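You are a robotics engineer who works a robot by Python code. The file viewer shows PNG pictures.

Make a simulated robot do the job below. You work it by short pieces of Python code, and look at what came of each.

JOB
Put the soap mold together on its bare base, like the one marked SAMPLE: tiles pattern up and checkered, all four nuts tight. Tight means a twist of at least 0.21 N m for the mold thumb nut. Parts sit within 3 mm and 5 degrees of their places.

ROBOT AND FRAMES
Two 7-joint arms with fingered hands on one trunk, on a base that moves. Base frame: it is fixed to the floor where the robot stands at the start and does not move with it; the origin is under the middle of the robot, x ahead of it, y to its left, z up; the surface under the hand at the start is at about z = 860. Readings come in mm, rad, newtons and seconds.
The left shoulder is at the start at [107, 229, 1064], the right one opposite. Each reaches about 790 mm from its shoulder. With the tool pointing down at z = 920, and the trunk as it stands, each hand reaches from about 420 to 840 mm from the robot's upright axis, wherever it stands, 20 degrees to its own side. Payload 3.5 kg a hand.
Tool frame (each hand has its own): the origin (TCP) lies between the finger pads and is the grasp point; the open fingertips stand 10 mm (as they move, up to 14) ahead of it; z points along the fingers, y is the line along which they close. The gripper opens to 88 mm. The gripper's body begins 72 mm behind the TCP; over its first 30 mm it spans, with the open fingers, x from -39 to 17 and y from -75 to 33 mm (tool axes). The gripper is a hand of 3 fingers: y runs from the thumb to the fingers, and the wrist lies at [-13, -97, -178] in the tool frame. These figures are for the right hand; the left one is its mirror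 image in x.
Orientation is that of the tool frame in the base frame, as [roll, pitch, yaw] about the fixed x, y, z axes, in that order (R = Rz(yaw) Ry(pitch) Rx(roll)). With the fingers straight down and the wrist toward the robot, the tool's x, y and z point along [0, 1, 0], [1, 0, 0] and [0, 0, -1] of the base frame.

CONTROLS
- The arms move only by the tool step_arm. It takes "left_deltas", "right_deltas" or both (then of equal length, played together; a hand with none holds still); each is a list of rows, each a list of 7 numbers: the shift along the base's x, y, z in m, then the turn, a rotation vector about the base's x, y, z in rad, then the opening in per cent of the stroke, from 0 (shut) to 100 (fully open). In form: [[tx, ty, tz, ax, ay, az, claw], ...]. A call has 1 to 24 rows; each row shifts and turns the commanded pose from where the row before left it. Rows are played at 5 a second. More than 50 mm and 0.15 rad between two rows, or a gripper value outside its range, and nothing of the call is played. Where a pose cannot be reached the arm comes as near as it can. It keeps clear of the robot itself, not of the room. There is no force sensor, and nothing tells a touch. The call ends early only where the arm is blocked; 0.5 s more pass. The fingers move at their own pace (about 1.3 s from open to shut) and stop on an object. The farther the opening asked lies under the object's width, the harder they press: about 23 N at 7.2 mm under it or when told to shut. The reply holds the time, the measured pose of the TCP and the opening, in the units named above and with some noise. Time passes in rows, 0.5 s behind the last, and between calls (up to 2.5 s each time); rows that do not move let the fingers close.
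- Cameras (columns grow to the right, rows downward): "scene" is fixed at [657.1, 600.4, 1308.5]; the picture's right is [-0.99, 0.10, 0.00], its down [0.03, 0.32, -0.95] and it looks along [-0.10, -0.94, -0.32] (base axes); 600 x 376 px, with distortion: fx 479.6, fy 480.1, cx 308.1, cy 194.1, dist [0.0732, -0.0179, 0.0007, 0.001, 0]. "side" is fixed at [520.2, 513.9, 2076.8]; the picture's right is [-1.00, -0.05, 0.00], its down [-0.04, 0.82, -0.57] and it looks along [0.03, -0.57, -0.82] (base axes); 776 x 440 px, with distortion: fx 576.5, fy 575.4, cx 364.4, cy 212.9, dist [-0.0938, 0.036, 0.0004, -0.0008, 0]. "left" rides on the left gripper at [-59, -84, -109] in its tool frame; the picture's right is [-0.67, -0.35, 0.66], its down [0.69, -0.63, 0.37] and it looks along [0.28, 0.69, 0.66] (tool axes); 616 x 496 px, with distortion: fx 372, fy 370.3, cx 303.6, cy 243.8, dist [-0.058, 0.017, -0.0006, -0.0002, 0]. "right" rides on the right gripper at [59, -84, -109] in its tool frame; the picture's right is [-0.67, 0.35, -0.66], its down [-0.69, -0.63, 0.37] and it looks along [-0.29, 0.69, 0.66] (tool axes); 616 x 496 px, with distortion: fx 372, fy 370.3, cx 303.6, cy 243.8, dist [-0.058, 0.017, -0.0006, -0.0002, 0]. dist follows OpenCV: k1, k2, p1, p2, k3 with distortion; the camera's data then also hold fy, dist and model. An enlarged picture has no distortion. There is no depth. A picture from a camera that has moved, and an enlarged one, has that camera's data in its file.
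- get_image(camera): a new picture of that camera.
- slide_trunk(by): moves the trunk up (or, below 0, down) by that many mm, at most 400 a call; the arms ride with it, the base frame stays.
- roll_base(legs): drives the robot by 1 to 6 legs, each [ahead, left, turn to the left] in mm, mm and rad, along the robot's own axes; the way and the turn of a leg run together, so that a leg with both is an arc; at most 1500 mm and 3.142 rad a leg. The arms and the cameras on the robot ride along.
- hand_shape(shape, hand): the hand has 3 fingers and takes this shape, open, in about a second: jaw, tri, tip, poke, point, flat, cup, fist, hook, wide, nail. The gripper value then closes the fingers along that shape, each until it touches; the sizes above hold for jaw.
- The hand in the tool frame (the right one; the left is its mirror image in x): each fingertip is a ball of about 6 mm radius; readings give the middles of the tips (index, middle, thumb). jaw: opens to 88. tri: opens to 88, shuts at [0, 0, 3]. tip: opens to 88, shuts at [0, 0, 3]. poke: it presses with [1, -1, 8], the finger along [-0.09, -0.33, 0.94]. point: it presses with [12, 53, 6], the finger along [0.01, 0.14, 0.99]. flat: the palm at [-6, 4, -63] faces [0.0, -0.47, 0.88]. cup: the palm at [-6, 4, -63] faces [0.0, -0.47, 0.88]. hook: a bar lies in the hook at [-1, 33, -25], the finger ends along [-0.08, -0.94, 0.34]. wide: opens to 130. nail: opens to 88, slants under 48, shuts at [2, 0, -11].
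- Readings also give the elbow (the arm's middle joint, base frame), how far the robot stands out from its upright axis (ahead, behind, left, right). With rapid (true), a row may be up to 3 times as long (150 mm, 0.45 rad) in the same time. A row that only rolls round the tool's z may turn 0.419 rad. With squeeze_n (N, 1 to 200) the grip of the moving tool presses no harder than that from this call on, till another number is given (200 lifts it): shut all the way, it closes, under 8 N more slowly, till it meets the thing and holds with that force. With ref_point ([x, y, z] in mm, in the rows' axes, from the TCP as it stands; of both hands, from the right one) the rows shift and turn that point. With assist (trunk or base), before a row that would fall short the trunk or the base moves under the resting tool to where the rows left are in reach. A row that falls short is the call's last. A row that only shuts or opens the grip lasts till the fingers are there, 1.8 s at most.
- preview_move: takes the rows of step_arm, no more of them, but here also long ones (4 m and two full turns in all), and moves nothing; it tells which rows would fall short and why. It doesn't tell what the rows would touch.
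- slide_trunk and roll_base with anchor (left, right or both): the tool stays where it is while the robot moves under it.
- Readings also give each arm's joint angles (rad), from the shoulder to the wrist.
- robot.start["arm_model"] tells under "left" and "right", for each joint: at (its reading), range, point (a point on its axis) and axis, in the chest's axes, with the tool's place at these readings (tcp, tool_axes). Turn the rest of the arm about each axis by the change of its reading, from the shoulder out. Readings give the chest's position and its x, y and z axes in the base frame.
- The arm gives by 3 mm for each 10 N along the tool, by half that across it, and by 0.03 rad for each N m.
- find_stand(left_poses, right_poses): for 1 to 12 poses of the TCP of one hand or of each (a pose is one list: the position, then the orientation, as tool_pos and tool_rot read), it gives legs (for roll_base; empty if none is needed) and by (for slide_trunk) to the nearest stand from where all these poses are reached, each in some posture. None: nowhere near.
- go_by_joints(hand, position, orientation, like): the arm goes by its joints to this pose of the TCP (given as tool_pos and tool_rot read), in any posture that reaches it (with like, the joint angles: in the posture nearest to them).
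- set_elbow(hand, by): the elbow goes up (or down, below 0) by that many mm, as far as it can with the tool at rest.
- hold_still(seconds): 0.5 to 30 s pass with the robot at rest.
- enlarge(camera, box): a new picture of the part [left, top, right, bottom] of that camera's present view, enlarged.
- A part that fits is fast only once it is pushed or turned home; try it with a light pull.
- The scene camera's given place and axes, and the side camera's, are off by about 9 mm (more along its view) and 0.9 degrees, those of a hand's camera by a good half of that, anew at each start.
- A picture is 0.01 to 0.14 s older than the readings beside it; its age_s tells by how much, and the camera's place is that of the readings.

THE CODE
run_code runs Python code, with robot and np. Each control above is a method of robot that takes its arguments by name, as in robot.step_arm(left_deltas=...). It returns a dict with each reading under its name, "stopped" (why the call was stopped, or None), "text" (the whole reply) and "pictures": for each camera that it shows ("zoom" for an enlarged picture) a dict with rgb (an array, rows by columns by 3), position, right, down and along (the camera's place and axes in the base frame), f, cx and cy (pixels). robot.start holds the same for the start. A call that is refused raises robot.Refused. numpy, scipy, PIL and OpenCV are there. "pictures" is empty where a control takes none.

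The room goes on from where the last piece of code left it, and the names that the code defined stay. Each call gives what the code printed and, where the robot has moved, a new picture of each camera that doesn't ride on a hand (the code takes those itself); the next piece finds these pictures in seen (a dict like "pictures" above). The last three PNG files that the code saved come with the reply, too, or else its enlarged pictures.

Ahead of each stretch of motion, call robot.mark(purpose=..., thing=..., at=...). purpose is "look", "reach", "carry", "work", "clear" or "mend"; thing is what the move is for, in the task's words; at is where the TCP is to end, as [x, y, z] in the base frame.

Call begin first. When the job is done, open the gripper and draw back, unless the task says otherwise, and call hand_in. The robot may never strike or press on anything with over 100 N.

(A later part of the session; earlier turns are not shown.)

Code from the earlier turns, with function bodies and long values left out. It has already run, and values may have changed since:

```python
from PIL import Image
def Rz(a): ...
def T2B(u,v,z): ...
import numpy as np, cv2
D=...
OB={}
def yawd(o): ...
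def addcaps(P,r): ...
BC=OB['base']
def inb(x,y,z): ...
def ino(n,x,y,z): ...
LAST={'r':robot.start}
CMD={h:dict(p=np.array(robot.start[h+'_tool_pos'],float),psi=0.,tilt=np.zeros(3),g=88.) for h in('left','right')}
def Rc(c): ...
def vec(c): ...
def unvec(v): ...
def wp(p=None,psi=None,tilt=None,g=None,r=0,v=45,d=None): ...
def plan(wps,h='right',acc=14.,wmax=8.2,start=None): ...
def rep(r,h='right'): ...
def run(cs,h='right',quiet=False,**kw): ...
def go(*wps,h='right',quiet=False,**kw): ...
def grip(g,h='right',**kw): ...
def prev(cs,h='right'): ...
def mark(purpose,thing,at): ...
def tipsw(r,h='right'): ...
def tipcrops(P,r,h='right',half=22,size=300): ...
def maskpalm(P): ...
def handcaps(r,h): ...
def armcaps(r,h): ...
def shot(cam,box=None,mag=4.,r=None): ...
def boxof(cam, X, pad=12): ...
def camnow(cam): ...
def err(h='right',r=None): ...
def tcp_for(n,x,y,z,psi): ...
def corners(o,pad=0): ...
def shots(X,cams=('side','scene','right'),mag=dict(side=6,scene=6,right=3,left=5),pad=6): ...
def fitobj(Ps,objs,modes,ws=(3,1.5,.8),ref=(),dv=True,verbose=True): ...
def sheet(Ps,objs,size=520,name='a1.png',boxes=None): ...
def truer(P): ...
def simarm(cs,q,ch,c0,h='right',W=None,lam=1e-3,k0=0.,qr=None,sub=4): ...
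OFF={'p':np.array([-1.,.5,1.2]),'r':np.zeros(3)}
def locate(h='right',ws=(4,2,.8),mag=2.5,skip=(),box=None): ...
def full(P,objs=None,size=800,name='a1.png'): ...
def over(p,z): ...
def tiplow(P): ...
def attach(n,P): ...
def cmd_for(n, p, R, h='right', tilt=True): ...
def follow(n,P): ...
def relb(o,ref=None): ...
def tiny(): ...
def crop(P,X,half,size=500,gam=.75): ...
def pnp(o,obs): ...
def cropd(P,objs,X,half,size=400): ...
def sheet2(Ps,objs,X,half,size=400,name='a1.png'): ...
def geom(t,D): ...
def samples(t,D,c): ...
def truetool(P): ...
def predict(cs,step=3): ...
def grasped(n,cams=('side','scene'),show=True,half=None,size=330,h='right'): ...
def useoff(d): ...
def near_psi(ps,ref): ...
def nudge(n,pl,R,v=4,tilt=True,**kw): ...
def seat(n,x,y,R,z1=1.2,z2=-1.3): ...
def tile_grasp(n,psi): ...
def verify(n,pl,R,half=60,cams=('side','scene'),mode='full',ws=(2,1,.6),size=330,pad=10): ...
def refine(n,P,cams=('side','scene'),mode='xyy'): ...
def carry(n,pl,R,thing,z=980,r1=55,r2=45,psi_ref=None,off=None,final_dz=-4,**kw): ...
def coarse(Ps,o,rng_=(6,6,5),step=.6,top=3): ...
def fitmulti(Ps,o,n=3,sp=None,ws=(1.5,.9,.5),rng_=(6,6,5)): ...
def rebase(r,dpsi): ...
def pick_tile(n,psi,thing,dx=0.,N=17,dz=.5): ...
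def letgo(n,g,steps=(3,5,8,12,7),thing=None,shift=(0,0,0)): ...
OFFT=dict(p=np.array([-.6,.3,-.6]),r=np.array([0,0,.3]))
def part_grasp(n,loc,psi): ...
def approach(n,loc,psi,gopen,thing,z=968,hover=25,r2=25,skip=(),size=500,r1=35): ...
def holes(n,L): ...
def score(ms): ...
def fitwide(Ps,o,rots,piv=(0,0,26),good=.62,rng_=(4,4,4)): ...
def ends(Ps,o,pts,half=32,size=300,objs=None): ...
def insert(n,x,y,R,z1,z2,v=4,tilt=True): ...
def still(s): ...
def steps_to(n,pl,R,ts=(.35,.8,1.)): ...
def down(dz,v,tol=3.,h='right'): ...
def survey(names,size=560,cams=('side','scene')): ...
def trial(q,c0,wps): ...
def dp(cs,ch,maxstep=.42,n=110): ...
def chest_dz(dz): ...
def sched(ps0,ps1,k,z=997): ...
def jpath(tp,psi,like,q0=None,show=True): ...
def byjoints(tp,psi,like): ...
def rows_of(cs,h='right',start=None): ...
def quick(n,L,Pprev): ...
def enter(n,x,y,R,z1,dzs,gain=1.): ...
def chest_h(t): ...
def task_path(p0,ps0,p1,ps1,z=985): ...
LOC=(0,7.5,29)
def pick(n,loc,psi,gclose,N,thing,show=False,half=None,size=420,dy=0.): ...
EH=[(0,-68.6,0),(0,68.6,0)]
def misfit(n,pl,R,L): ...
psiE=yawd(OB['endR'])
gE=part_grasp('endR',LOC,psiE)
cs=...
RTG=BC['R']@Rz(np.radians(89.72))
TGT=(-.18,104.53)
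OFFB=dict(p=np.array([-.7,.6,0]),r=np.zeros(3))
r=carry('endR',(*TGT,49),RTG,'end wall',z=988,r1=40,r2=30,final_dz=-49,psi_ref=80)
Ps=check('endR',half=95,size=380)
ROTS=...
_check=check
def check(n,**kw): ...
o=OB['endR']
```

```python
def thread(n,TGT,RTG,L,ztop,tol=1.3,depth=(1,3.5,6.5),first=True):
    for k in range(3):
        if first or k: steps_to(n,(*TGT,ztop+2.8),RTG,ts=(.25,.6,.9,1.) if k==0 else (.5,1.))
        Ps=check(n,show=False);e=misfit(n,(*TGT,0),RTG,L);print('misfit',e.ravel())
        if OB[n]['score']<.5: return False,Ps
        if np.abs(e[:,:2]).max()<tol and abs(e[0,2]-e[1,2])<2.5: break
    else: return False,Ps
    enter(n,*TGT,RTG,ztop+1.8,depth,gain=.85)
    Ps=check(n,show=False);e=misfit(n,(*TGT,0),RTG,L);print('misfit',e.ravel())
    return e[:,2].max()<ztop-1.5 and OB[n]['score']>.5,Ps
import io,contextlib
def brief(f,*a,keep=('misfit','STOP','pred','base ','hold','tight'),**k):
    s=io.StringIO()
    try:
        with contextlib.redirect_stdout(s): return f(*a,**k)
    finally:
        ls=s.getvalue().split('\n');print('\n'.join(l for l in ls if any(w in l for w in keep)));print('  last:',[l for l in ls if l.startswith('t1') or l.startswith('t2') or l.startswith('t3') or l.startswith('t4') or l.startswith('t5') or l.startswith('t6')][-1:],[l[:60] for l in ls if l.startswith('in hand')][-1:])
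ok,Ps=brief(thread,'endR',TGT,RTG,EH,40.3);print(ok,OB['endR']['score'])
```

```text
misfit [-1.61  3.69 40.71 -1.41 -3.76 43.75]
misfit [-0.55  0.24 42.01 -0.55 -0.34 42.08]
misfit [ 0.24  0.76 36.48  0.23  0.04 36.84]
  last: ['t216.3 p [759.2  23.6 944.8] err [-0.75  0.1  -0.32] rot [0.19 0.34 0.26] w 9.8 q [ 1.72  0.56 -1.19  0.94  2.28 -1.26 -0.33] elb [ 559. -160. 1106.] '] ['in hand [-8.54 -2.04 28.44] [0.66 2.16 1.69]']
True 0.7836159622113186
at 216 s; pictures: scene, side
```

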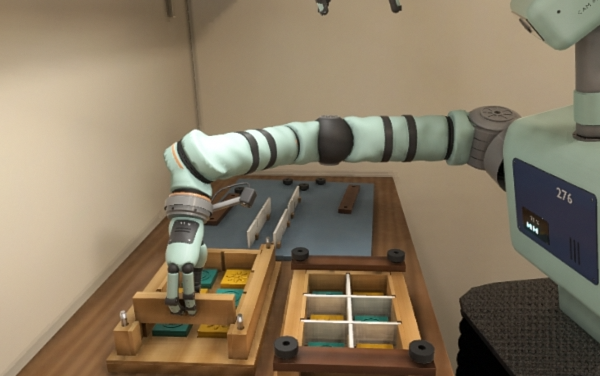

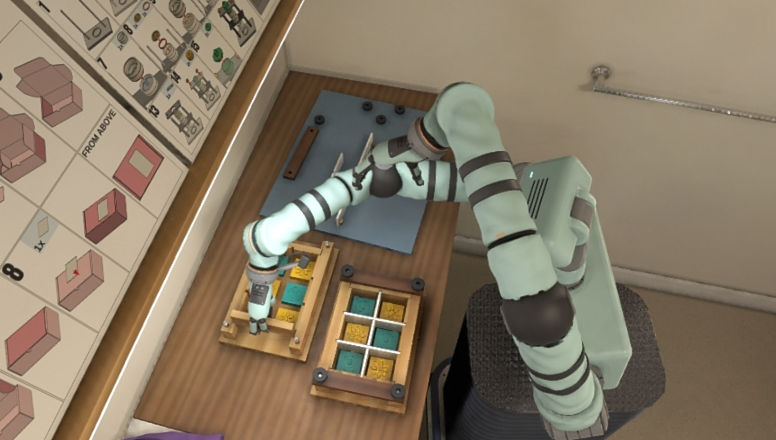

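```python
def home(n,TGT,RTG,L,zmid=18,zend=0.):
    steps_to(n,(*TGT,zmid),RTG,ts=(.15,.4,.7,.92,1.))
    Ps=check(n,show=False);e=misfit(n,(*TGT,0),RTG,L);print('misfit',e.ravel())
    assert OB[n]['score']>.45 and abs(e[0,2]-e[1,2])<4 and e[:,2].max()<zmid+3,'stuck?'
    down(e[:,2].mean()-zend,7)
brief(home,'endR',TGT,RTG,EH,zend=.2)
r=letgo('endR',27,steps=(3,6,10,14,10),thing='end wall')
o=OB['endR'];o['p']=inb(*TGT,.3);o['R']=RTG.copy()
P=locate()
Pb_=shots(corners(BC,6),('side','scene'))+[P]
for n in ['wallF','wallN','endL','endR']:
    o=OB[n];o['R']=Rz(np.radians(yawd(o)));o['p'][2]=880.25
    ms=fitobj(Pb_,[o],['xyy'],ws=(1.5,1,.6),verbose=False);p,y,t=relb(o);print(n,p,'%.2f'%y,'%.2f'%score(ms))
Image.fromarray(np.hstack([cropd(P,[OB[n] for n in('endR','endL')],inb(0,0,25),160,450) for P in Pb_[:2]])).save('a1.png')
```

```text
misfit [-0.04 -0.85 18.04 -0.04 -0.87 17.84]
  last: ['t218.6 p [758.7  22.8 908.1] err [-0.89 -0.42 -0.6 ] rot [ 0.21 -0.22  0.05] w 9.8 q [ 1.65  0.55 -1.19  0.97  2.21 -1.19 -0.36] elb [ 562. -165. 1085.] '] ['in hand [-8.41 -1.93 28.47] [0.88 2.09 1.96]']
t221.2 p [759.6  22.8 952. ] err [ 0.01 -0.42  0.3 ] rot [ 0.2   0.02 -0.01] w 27.6 q [ 1.72  0.57 -1.17  0.97  2.25 -1.27 -0.3 ] elb [ 559. -165. 1105.] 
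loc n=652/698 med=0.06 in=88% true [759.05  23.03 951.09] off [-0.55 -0.19 -0.6 ] [ 0.07 -0.1  -0.06] dv [-0.21  0.88  0.66] [-0.23  0.09 -0.02]
wallF [79.91 -0.47  0.25] 0.18 0.71
wallN [-79.98   0.23   0.25] 179.98 0.84
endL [   0.02 -105.62    0.25] -90.43 0.58
endR [ -0.21 103.57   0.25] 89.72 0.76
at 221 s; pictures: scene, side, a1.png
```

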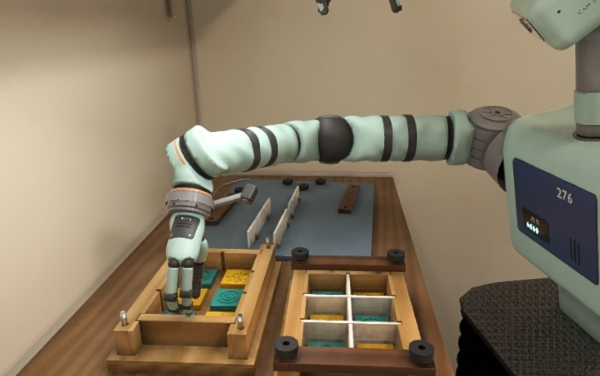

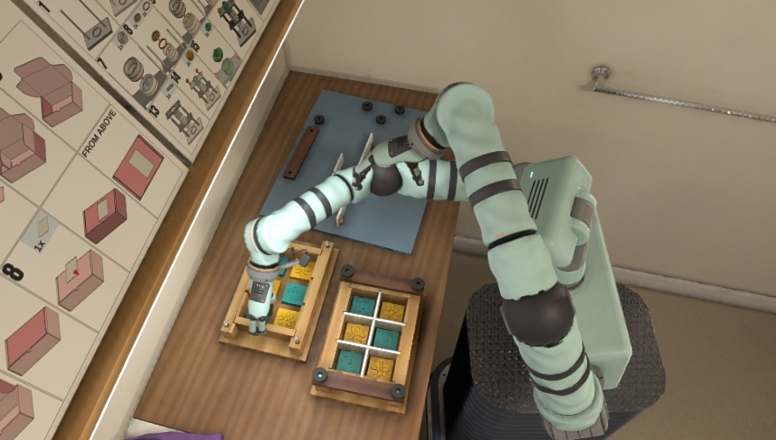

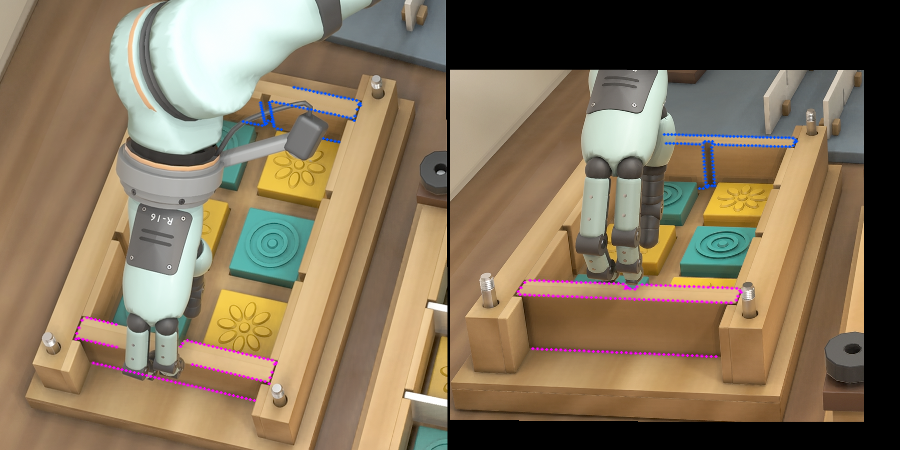

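```python
import inspect
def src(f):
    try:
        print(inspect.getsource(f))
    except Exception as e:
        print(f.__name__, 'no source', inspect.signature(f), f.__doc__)
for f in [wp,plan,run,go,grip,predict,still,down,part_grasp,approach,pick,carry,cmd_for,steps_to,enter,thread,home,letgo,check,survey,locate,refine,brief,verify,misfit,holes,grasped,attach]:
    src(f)
print({k:(round(o['p'][0],1),round(o['p'][1],1),round(o['p'][2],1),round(yawd(o),1),o['t']) for k,o in OB.items()})
print(D)
```

```text
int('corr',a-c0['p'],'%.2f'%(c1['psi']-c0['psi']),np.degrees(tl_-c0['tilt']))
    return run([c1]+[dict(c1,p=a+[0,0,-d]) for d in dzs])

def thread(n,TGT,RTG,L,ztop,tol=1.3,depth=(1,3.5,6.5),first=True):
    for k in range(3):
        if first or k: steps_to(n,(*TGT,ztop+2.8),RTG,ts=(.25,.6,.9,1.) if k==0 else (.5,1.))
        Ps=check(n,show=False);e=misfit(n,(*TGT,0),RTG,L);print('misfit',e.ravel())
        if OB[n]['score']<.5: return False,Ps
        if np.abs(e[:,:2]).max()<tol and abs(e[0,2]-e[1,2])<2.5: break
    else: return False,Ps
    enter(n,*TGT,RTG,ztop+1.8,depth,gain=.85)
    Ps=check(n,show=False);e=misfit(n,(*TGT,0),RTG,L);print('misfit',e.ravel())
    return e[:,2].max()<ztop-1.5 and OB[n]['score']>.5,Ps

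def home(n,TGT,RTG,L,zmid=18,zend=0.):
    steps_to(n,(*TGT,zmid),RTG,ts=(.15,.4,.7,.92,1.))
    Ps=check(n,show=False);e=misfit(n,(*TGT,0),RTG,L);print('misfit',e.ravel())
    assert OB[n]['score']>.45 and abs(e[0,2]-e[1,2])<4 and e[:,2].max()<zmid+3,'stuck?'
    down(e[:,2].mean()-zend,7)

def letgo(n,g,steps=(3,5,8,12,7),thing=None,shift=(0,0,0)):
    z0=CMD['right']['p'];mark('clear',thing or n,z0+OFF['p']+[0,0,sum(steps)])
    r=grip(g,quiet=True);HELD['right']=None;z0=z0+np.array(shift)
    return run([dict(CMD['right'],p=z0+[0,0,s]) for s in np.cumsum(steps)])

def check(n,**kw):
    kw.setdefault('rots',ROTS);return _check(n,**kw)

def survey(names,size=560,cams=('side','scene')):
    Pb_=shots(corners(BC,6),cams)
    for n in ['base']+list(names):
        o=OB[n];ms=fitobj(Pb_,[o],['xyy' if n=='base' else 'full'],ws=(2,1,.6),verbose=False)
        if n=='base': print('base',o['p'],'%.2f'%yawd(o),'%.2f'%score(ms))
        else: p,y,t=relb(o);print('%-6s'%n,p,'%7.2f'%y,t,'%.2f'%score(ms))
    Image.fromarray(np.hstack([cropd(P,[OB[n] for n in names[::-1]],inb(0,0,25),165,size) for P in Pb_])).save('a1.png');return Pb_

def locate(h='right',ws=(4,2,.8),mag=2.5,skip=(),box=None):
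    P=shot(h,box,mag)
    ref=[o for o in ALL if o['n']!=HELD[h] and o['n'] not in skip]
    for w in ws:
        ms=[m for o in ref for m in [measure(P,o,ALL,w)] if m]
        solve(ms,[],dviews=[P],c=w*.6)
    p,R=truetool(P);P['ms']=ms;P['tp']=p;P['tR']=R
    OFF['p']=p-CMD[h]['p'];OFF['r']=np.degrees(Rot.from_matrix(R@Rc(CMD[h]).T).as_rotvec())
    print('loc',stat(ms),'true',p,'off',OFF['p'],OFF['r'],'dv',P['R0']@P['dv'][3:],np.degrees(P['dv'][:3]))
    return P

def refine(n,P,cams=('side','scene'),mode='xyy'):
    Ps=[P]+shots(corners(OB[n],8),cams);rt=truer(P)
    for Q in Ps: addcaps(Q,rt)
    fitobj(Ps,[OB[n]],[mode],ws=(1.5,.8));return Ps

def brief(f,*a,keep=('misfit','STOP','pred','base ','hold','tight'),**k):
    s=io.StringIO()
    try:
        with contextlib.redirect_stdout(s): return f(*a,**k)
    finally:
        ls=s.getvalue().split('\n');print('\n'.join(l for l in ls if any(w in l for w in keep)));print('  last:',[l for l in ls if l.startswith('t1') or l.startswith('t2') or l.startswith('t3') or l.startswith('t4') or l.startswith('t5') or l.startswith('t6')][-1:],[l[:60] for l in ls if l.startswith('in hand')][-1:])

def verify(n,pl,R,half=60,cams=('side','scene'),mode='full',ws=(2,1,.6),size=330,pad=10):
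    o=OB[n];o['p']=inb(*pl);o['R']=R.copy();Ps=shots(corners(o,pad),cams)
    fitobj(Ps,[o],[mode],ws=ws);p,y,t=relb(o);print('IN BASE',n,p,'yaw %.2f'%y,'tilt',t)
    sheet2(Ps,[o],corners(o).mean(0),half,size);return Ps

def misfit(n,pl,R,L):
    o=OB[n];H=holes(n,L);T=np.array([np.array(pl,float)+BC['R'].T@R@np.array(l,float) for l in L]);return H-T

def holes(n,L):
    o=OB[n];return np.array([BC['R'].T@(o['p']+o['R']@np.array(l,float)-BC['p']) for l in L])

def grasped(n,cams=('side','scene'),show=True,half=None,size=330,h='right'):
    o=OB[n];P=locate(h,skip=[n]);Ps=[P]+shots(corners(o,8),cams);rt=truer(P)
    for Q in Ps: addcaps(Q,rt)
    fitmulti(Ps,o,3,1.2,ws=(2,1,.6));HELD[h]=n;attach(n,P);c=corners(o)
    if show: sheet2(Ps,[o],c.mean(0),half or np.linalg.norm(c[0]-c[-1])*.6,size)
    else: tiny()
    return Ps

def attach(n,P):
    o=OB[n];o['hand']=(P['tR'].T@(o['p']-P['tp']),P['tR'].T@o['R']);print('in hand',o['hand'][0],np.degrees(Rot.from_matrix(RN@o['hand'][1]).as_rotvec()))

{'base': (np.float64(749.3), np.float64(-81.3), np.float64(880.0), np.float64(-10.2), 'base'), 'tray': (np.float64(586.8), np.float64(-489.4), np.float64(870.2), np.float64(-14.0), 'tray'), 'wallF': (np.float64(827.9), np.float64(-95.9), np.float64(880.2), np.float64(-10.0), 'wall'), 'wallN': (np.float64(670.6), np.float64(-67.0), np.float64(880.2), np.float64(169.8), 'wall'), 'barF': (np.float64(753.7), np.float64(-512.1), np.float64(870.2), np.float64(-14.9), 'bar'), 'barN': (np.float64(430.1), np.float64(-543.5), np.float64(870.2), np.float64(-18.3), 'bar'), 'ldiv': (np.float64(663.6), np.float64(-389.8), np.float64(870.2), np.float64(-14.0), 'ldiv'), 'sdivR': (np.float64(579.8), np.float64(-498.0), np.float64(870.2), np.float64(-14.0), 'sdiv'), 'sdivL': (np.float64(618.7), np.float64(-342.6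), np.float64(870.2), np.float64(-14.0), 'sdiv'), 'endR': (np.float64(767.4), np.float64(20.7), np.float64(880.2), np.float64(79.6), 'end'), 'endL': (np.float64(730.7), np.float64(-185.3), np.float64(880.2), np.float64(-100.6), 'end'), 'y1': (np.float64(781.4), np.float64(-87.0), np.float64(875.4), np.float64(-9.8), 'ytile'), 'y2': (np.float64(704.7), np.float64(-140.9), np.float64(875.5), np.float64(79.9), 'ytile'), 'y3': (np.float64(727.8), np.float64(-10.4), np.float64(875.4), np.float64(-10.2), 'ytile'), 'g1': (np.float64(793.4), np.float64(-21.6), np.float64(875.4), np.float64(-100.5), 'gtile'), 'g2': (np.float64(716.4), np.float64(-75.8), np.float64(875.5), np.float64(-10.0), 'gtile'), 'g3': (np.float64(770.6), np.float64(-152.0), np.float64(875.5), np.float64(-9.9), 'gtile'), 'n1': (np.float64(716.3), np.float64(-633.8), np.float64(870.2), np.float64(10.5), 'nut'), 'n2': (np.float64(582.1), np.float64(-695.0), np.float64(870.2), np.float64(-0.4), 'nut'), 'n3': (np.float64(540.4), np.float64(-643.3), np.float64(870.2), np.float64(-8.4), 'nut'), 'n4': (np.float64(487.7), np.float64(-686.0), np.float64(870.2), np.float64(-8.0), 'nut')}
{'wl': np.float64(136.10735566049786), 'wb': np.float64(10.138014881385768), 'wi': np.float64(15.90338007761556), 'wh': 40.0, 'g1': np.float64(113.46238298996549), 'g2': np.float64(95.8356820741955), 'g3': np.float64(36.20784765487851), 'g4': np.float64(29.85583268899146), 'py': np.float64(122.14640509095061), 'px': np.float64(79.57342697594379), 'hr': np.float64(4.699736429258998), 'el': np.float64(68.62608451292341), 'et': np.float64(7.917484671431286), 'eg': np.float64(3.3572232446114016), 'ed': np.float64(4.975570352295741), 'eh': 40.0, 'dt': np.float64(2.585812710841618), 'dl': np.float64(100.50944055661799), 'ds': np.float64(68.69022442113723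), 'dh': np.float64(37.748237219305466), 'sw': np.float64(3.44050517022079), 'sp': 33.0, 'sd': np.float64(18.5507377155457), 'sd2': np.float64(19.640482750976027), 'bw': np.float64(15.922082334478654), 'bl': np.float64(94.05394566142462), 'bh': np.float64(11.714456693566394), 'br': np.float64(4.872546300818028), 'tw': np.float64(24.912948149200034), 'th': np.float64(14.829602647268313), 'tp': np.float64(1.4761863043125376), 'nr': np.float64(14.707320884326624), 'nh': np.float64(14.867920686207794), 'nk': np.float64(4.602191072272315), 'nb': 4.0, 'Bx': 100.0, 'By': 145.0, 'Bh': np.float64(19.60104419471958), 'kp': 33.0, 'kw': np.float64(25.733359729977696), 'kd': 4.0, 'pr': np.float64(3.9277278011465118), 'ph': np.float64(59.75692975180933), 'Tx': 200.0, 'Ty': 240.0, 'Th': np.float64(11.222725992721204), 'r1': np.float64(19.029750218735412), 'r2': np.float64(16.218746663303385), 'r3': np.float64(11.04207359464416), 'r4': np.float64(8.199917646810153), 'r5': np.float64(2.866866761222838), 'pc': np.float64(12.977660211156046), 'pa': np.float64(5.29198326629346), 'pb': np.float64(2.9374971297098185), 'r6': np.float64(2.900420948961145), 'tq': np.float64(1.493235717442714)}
at 221 s; pictures: none, as the robot has not moved
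```

```python
a=robot.get_image(camera='side')['pictures']['side']['rgb']
r_=robot.enlarge(camera='side',box=[230,60,620,300])['pictures']['zoom']['rgb']
Image.fromarray(a).save('a1.png');Image.fromarray(r_).save('a2.png')
print(r_.shape)
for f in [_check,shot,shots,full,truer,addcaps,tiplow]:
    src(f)
```

```text
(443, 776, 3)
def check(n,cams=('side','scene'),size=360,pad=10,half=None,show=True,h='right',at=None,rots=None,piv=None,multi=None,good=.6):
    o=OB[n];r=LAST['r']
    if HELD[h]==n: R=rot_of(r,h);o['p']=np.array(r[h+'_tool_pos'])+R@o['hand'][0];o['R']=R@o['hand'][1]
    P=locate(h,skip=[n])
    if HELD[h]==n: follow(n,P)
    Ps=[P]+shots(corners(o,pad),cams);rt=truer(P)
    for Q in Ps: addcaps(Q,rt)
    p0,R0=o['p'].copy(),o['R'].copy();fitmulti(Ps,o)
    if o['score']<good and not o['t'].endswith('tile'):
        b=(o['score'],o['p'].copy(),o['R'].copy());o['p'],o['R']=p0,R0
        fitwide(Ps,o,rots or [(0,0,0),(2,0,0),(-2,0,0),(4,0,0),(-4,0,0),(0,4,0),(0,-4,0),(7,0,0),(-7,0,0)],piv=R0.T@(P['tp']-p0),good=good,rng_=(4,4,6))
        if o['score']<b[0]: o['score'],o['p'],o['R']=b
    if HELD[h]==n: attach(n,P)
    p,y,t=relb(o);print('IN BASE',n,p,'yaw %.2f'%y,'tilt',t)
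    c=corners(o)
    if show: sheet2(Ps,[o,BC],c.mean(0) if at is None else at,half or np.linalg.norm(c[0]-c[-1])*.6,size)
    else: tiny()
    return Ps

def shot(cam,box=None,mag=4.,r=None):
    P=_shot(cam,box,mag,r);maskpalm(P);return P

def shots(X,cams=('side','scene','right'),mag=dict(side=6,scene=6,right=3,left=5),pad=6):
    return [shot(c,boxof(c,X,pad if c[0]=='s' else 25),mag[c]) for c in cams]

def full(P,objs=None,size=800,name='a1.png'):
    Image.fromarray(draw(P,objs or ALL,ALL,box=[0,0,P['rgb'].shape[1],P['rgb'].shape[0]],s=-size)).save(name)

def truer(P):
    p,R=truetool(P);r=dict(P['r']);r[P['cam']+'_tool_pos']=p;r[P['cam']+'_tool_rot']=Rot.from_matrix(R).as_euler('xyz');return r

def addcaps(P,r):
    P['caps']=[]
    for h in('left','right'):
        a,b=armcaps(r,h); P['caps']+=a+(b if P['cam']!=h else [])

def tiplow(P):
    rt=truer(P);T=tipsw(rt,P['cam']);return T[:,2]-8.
at 221 s; pictures: a1.png, a2.png
```

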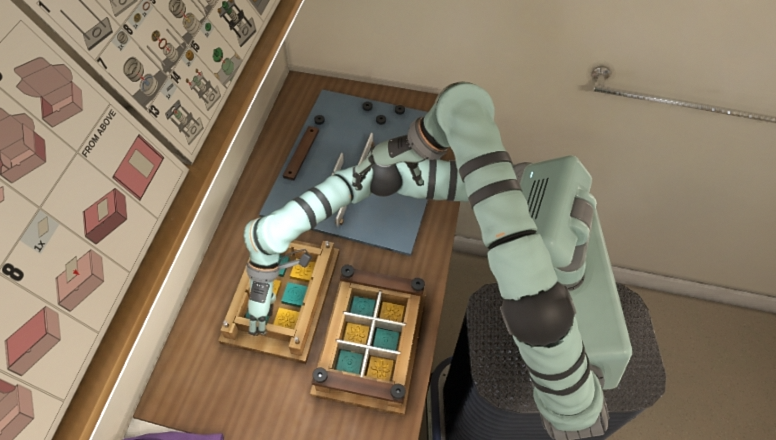

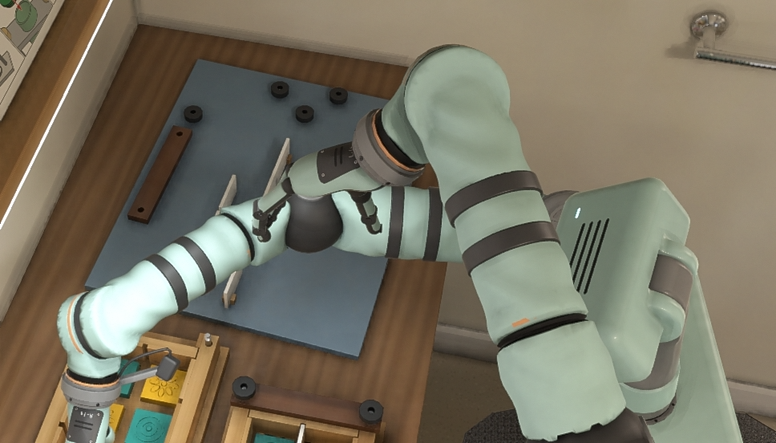

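```python
Ps=shots(corners(OB['ldiv'],30),('scene',))
Image.fromarray(cropd(Ps[0],[OB['ldiv'],OB['sdivL'],OB['sdivR']],ino('ldiv',-20,0,20),110,700)).save('a1.png')
useoff(OFFT);g=part_grasp('ldiv',(0,0,31),-14);print(g)
cs=plan([wp(over(CMD['right']['p'],968),r=15),wp(over(g-OFF['p'],968),-14,np.zeros(3),g=28,r=25),wp(g+[0,0,28]-OFF['p'])]);E=predict(cs);print(len(cs),prev(cs))
print(CMD['right'],OFFT,OFFB)
```

```text
[ 664.35 -388.96  901.25]
pred end [ 1.63  1.73 -1.52  1.98  1.48 -1.12  1.41] elb [ 407. -447. 1175.] minz 1112 minV -447 margin 0.54 j4 err 0.0
15 every row is in reach
15 True
{'p': array([759.59,  23.22, 951.7 ]), 'psi': 77.68752974877357, 'tilt': array([ 0.03, -0.02, -0.  ]), 'g': 27} {'p': array([-0.6,  0.3, -0.6]), 'r': array([0. , 0. , 0.3])} {'p': array([-0.7,  0.6,  0. ]), 'r': array([0., 0., 0.])}
at 221 s; pictures: scene, side, a1.png
```

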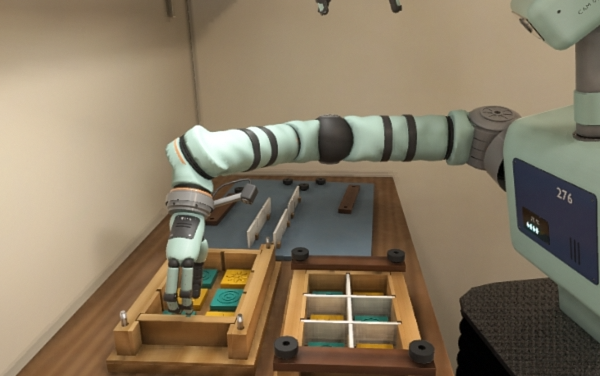

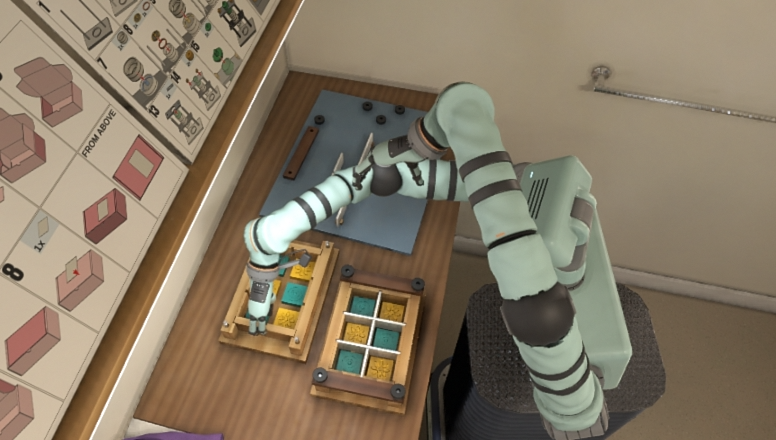

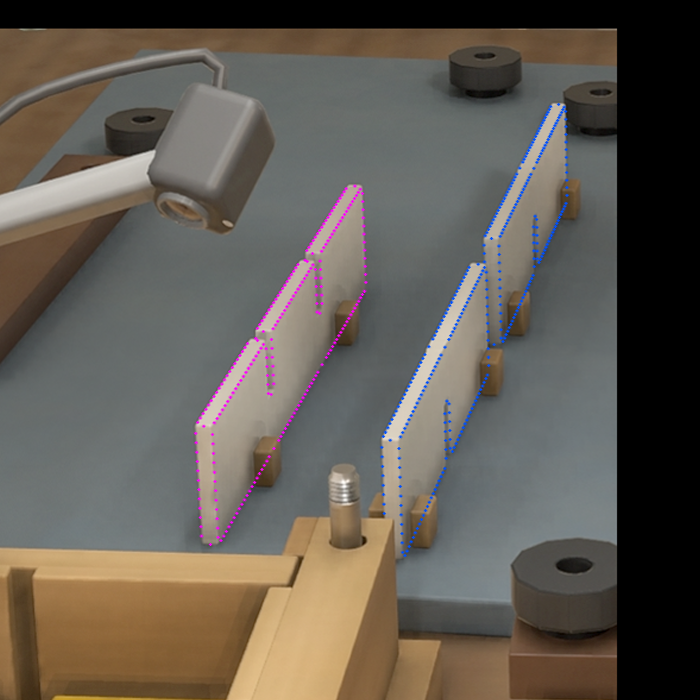

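```python
P=approach('ldiv',(0,0,31),-14,28,'long divider',z=968,hover=28,r1=15)
print(OB['ldiv']['p'],yawd(OB['ldiv']))
```

```text
pred end [ 1.63  1.73 -1.52  1.98  1.48 -1.12  1.41] elb [ 407. -447. 1175.] minz 1112 minV -447 margin 0.54 j4 err 0.0
15 every row is in reach
t225.4 p [ 665.3 -388.6  929.8] err [ 0.35  0.66 -0.05] rot [-0.02 -0.09 -0.08] w 28.8 q [ 1.69  1.73 -1.58  1.98  1.47 -1.11  1.43] elb [ 408. -446. 1178.] 
loc n=235/237 med=0.05 in=97% true [ 665.21 -388.55  930.64] off [0.26 0.7  0.79] [ 0.02 -0.06 -0.04] dv [0.62 0.12 1.3 ] [-0.11 -0.09 -0.03]
ldiv [ 663.62 -389.96  870.25] yaw -14.03 tilt [0. 0.] ['right n=183/185 med=0.12 in=96%', 'side n=165/176 med=0.09 in=92%', 'scene n=198/207 med=0.10 in=95%']
[ 663.62 -389.96  870.25] -14.025357197573394
at 225 s; pictures: scene, side, a1.png
```

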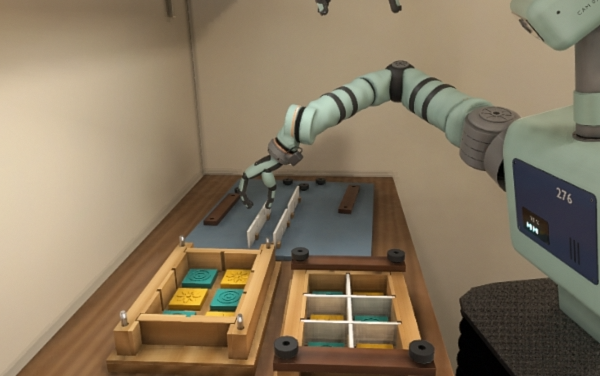

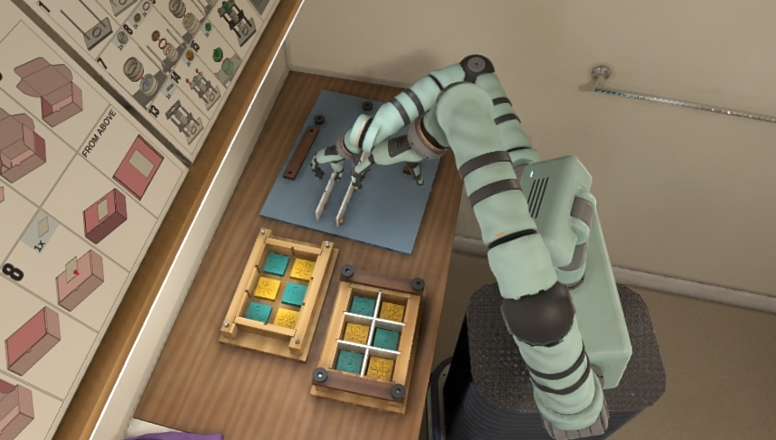

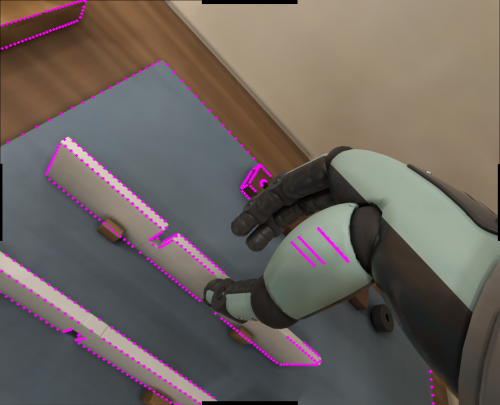

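```python
Ps=pick('ldiv',(0,0,30),-14.03,0,12,'long divider',show=True,half=60,size=420)
```

```text
t228.1 p [ 664.3 -389.1  899.8] err [0.21 0.71 0.34] rot [-0.02 -0.09 -0.09] w 2.8 q [ 1.62  1.7  -1.6   1.98  1.36 -1.05  1.48] elb [ 412. -446. 1170.] 
[[4.8, 5.4, 2.9], [-8.9, 6.5, 3.6], [-0.1, -9.1, 1.6]]
loc n=190/193 med=0.05 in=96% true [ 664.11 -389.13  899.33] off [ 0.02  0.68 -0.13] [ 0.01 -0.01 -0.04] dv [-0.39 -0.13  0.23] [-0.1   0.04 -0.03]
score 0.74 ldiv [ 663.08 -389.87  870.62] yaw -14.06 tilt [-0.06 -0.81] ['right n=173/173 med=0.06 in=97%', 'side n=146/162 med=0.09 in=91%', 'scene n=162/169 med=0.04 in=94%']
in hand [-0.96 -0.82 28.71] [-0.07 -0.81 -0.03]
at 228 s; pictures: scene, side, a1.png
```

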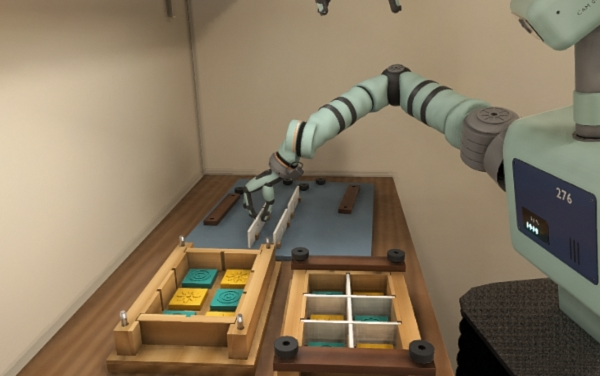

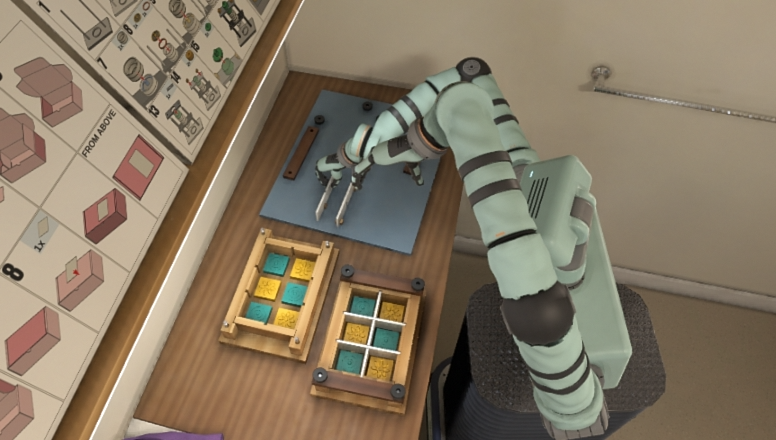

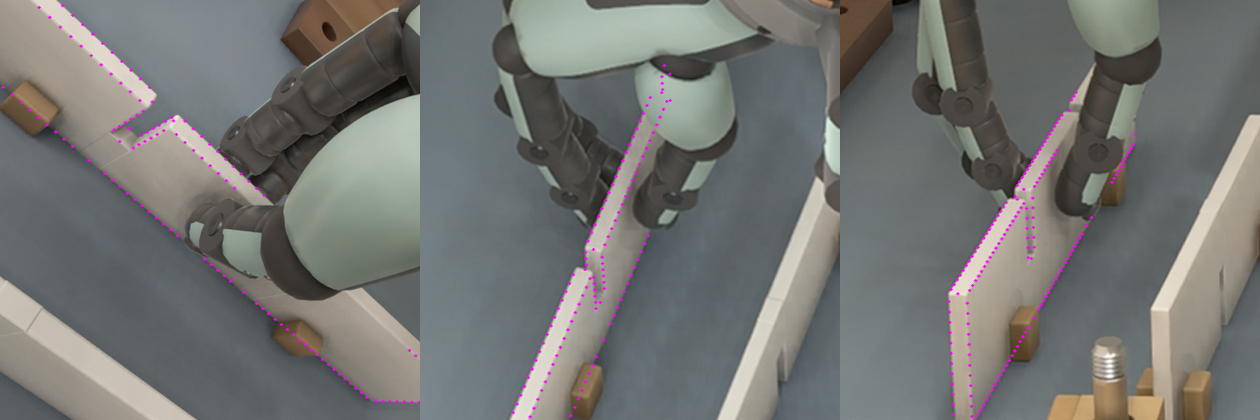

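```python
OFFT['p']=np.array([-0.2,0.5,-0.2]);OFFT['r']=np.array([0,0,0.])
gl=holes('endR',[(0,0,0)])[0],holes('endL',[(0,0,0)])[0];print(gl)
RTG=BC['R']@Rz(np.radians(0.05)) if Rz(1.)[0,0]<.9 else BC['R']@Rz(0.05)
TGT=(-0.1,-0.9);LH=[(0,-100.5,0),(0,100.5,0)]
r=carry('ldiv',(*TGT,52),RTG,'long divider',z=978,r1=35,r2=25,final_dz=-52)
Ps=check('ldiv',half=125,size=440);print(misfit('ldiv',(*TGT,0),RTG,LH))
```

```text
(array([ -0.21, 103.57,   0.25]), array([   0.02, -105.62,    0.25]))
pred end [ 1.93  0.83 -1.54  1.53  1.66 -1.53  1.88] elb [ 551. -221. 1178.] minz 1171 minV -446 margin 0.53 j4 err 0.0
12 every row is in reach
t231.0 p [750.3 -80.6 958.5] err [-0.8   1.48 -2.2 ] rot [0.24 0.1  0.08] w 0.5 q [ 1.91  0.83 -1.53  1.53  1.64 -1.53  1.88] elb [ 550. -225. 1176.] 
loc n=1109/1150 med=0.08 in=90% true [751.65 -80.72 959.46] off [ 0.56  1.36 -1.24] [0.23 0.21 0.08] dv [0.4  0.65 0.15] [-0.12 -0.03 -0.03]
score 0.18 ldiv [753.59 -82.27 933.83] yaw -10.38 tilt [0.27 2.51] ['right n=61/156 med=0.19 in=82%', 'side n=62/142 med=0.27 in=68%', 'scene n=59/169 med=0.22 in=81%']
[((0, 0, 0), np.float64(0.15)), ((0, 0, -2.5), np.float64(0.81))]
ldiv [749.85 -81.83 931.  ] yaw -15.09 tilt [-0.84  3.16] ['right n=187/188 med=0.04 in=100%', 'side n=141/148 med=0.04 in=97%', 'scene n=175/176 med=0.06 in=95%']
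in hand [-1.54 -1.06 28.48] [-0.91  2.13 -5.06]
IN BASE ldiv [ 0.65 -0.42 51.  ] yaw -4.92 tilt [-0.56  3.22]
[[-7.88  0.86 52.46]
 [ 9.37  0.11 49.54]]
at 231 s; pictures: scene, side, a1.png
```

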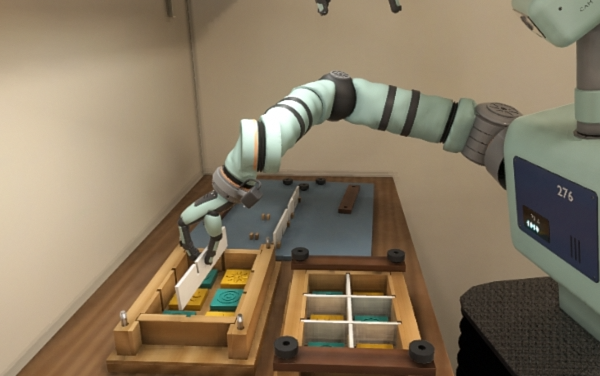

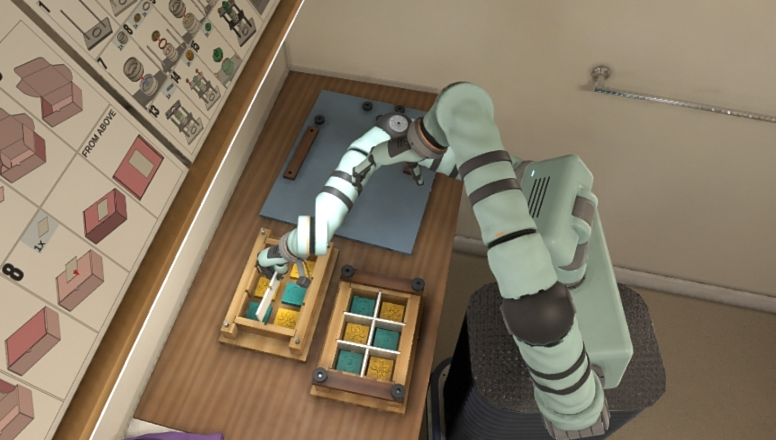

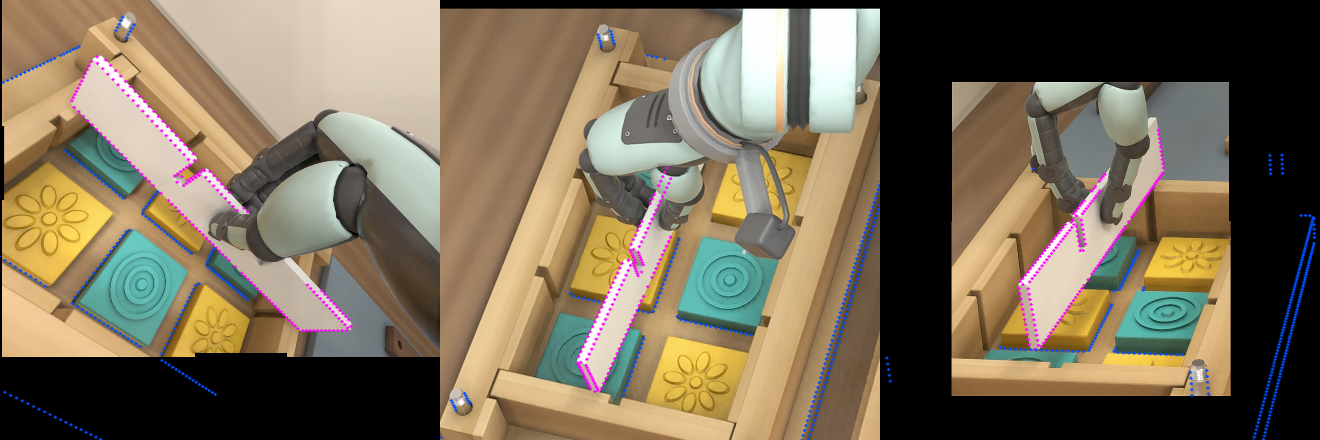

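```python
r=still(0.5);print(r['right_fingertips'])
Ps=check('ldiv',show=False);print(misfit('ldiv',(*TGT,0),RTG,LH))
```

```text
t231.5 p [750.4 -80.6 958.6] err [-0.7   1.48 -2.1 ] rot [0.24 0.1  0.08] w 0.5 q [ 1.91  0.83 -1.53  1.53  1.64 -1.53  1.88] elb [ 550. -225. 1176.] 
[[3.3, 5.6, 3.2], [-10.0, 5.4, 2.6], [-0.3, -7.1, 2.2]]
loc n=1133/1143 med=0.08 in=90% true [751.72 -80.71 959.64] off [ 0.62  1.37 -1.06] [0.25 0.17 0.07] dv [0.3  0.62 0.31] [-0.11 -0.02 -0.02]
score 0.81 ldiv [749.94 -81.81 931.13] yaw -15.09 tilt [-0.8   3.13] ['right n=187/188 med=0.04 in=100%', 'side n=142/148 med=0.03 in=96%', 'scene n=173/176 med=0.03 in=97%']
in hand [-1.54 -1.05 28.52] [-0.9   2.13 -5.07]
IN BASE ldiv [ 0.73 -0.38 51.13] yaw -4.92 tilt [-0.53  3.19]
[[-7.8   0.9  52.53]
 [ 9.47  0.15 49.73]]
at 231 s; pictures: scene, side
```

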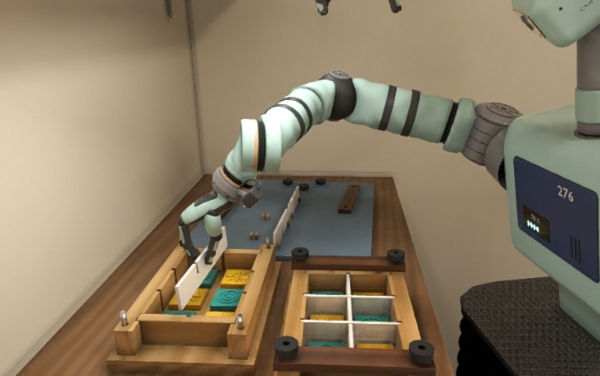

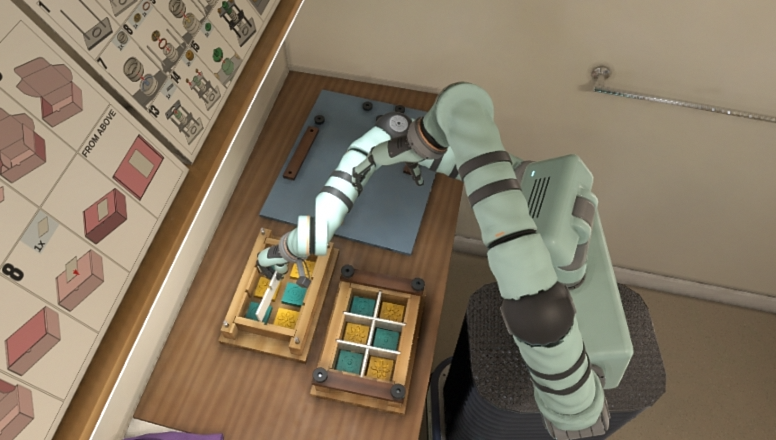

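```python
steps_to('ldiv',(*TGT,43),RTG,ts=(.25,.6,.9,1.))
Ps=check('ldiv',half=125,size=440);print(misfit('ldiv',(*TGT,0),RTG,LH))
```

```text
step [-2.62 -0.34 -8.08] 4.96 [ 0.15 -3.19  0.01]
t232.5 p [749.2 -81.6 952.9] err [0.72 0.81 0.28] rot [-0.09  0.22  0.03] w 0.0 q [ 1.87  0.86 -1.52  1.61  1.53 -1.46  1.84] elb [ 551. -239. 1171.] 
loc n=1010/1036 med=0.07 in=90% true [749.   -81.1  952.33] off [ 0.53  1.32 -0.29] [-0.06  0.38  0.04] dv [ 1.06 -0.16  0.74] [-0.06 -0.01  0.07]
score 0.74 ldiv [748.63 -82.04 923.57] yaw -8.29 tilt [ 0.81 -0.28] ['right n=186/187 med=0.04 in=100%', 'side n=145/150 med=0.06 in=92%', 'scene n=152/156 med=0.06 in=97%']
in hand [-1.21 -1.29 28.72] [ 0.27  1.67 -3.22]
IN BASE ldiv [-0.52 -0.84 43.57] yaw 1.88 tilt [ 0.82 -0.26]
[[ 2.79  0.13 42.16]
 [-3.63 -0.   44.99]]
at 233 s; pictures: scene, side, a1.png
```

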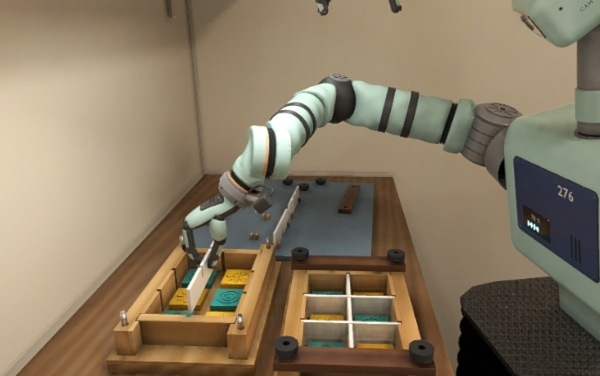

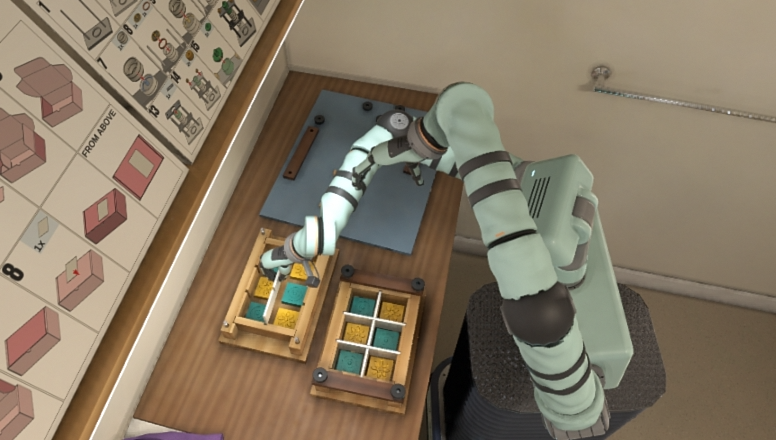

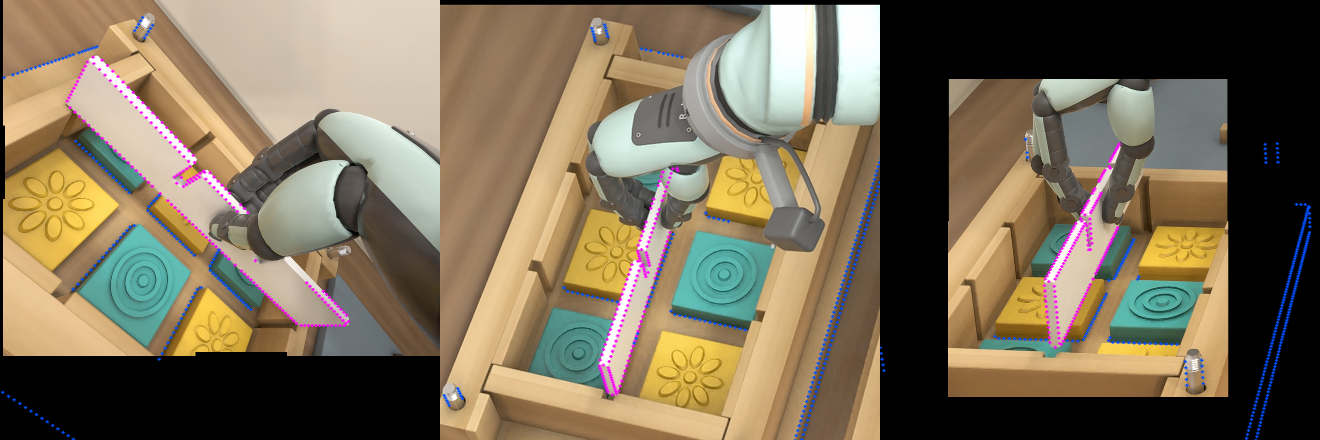

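```python
Ps=check('ldiv',show=False);print(misfit('ldiv',(*TGT,0),RTG,LH))
steps_to('ldiv',(*TGT,42.3),RTG,ts=(.4,.8,1.))
Ps=check('ldiv',show=False);print(misfit('ldiv',(*TGT,0),RTG,LH));print(LAST['r']['right_fingertips'])
```

```text
loc n=1015/1027 med=0.07 in=89% true [749.   -81.1  952.33] off [ 0.53  1.31 -0.29] [-0.06  0.38  0.04] dv [ 1.06 -0.16  0.75] [-0.07 -0.01  0.07]
score 0.79 ldiv [748.63 -82.04 923.58] yaw -8.30 tilt [ 0.8  -0.28] ['right n=185/186 med=0.04 in=100%', 'side n=145/150 med=0.07 in=92%', 'scene n=155/157 med=0.06 in=96%']
in hand [-1.22 -1.29 28.72] [ 0.26  1.67 -3.22]
IN BASE ldiv [-0.52 -0.84 43.58] yaw 1.88 tilt [ 0.81 -0.26]
[[ 2.79  0.12 42.16]
 [-3.63 -0.   44.99]]
step [ 0.64  0.23 -1.29] -1.80 [-0.81  0.41 -0.02]
t233.8 p [749.4 -81.1 950.6] err [ 0.28  1.08 -0.73] rot [-0.  -0.3  0.2] w 0.0 q [ 1.88  0.85 -1.53  1.6   1.53 -1.49  1.88] elb [ 551. -234. 1169.] 
loc n=1031/1039 med=0.08 in=89% true [749.25 -81.28 950.75] off [ 0.13  0.9  -0.58] [-0.04 -0.17  0.26] dv [ 0.94 -0.1   0.6 ] [-0.13  0.02  0.03]
score 0.81 ldiv [748.93 -82.57 921.98] yaw -9.88 tilt [ 0.11 -0.57] ['right n=186/187 med=0.04 in=100%', 'side n=141/146 med=0.05 in=96%', 'scene n=166/167 med=0.07 in=96%']
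in hand [-1.2  -1.27 28.75] [ 0.27  1.64 -3.21]
IN BASE ldiv [-0.13 -1.3  41.98] yaw 0.29 tilt [ 0.12 -0.57]
[[ 0.39 -0.4  41.78]
 [-0.45 -0.4  42.18]]
[[3.3, 5.6, 3.2], [-8.9, 4.4, 3.1], [-1.5, -6.6, 3.7]]
at 234 s; pictures: scene, side
```

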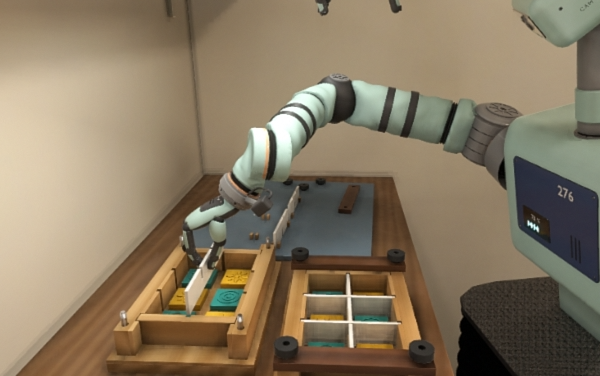

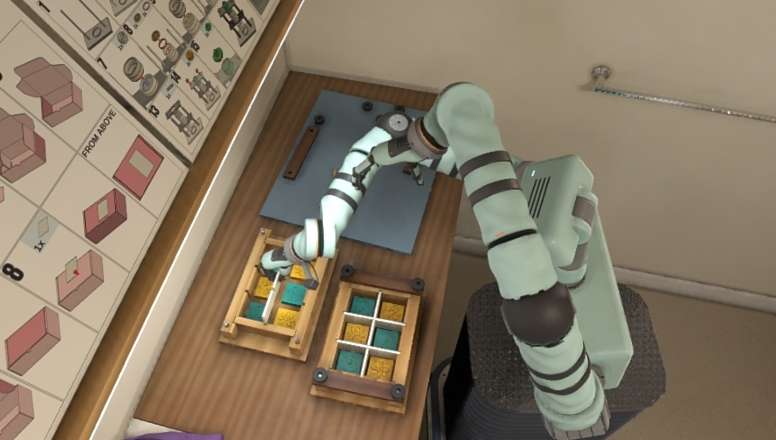

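```python
enter('ldiv',*TGT,RTG,41.3,(1,3.5,6.5),gain=.85)
Ps=check('ldiv',half=125,size=440);print(misfit('ldiv',(*TGT,0),RTG,LH))
```

```text
corr [ 0.34  0.34 -0.68] -0.24 [-0.02  0.58 -0.  ]
t234.9 p [749.7 -81.2 943.6] err [ 0.25  0.65 -0.55] rot [ 0.02 -0.3  -0.02] w 0.0 q [ 1.87  0.84 -1.53  1.59  1.53 -1.49  1.88] elb [ 553. -228. 1165.] 
loc n=1032/1044 med=0.08 in=89% true [749.44 -80.44 943.77] off [-0.01  1.41 -0.38] [ 0.05 -0.15  0.  ] dv [-0.46 -0.82  0.45] [-0.   -0.04 -0.04]
score 0.80 ldiv [748.84 -81.69 914.99] yaw -10.21 tilt [ 0.15 -0.06] ['right n=183/183 med=0.05 in=100%', 'side n=136/141 med=0.06 in=92%', 'scene n=159/163 med=0.06 in=97%']
in hand [-1.2  -1.24 28.76] [ 0.33  1.54 -3.04]
IN BASE ldiv [-0.37 -0.46 34.99] yaw -0.04 tilt [ 0.15 -0.06]
[[-0.43  0.44 34.73]
 [-0.11  0.44 35.25]]
at 235 s; pictures: scene, side, a1.png
```

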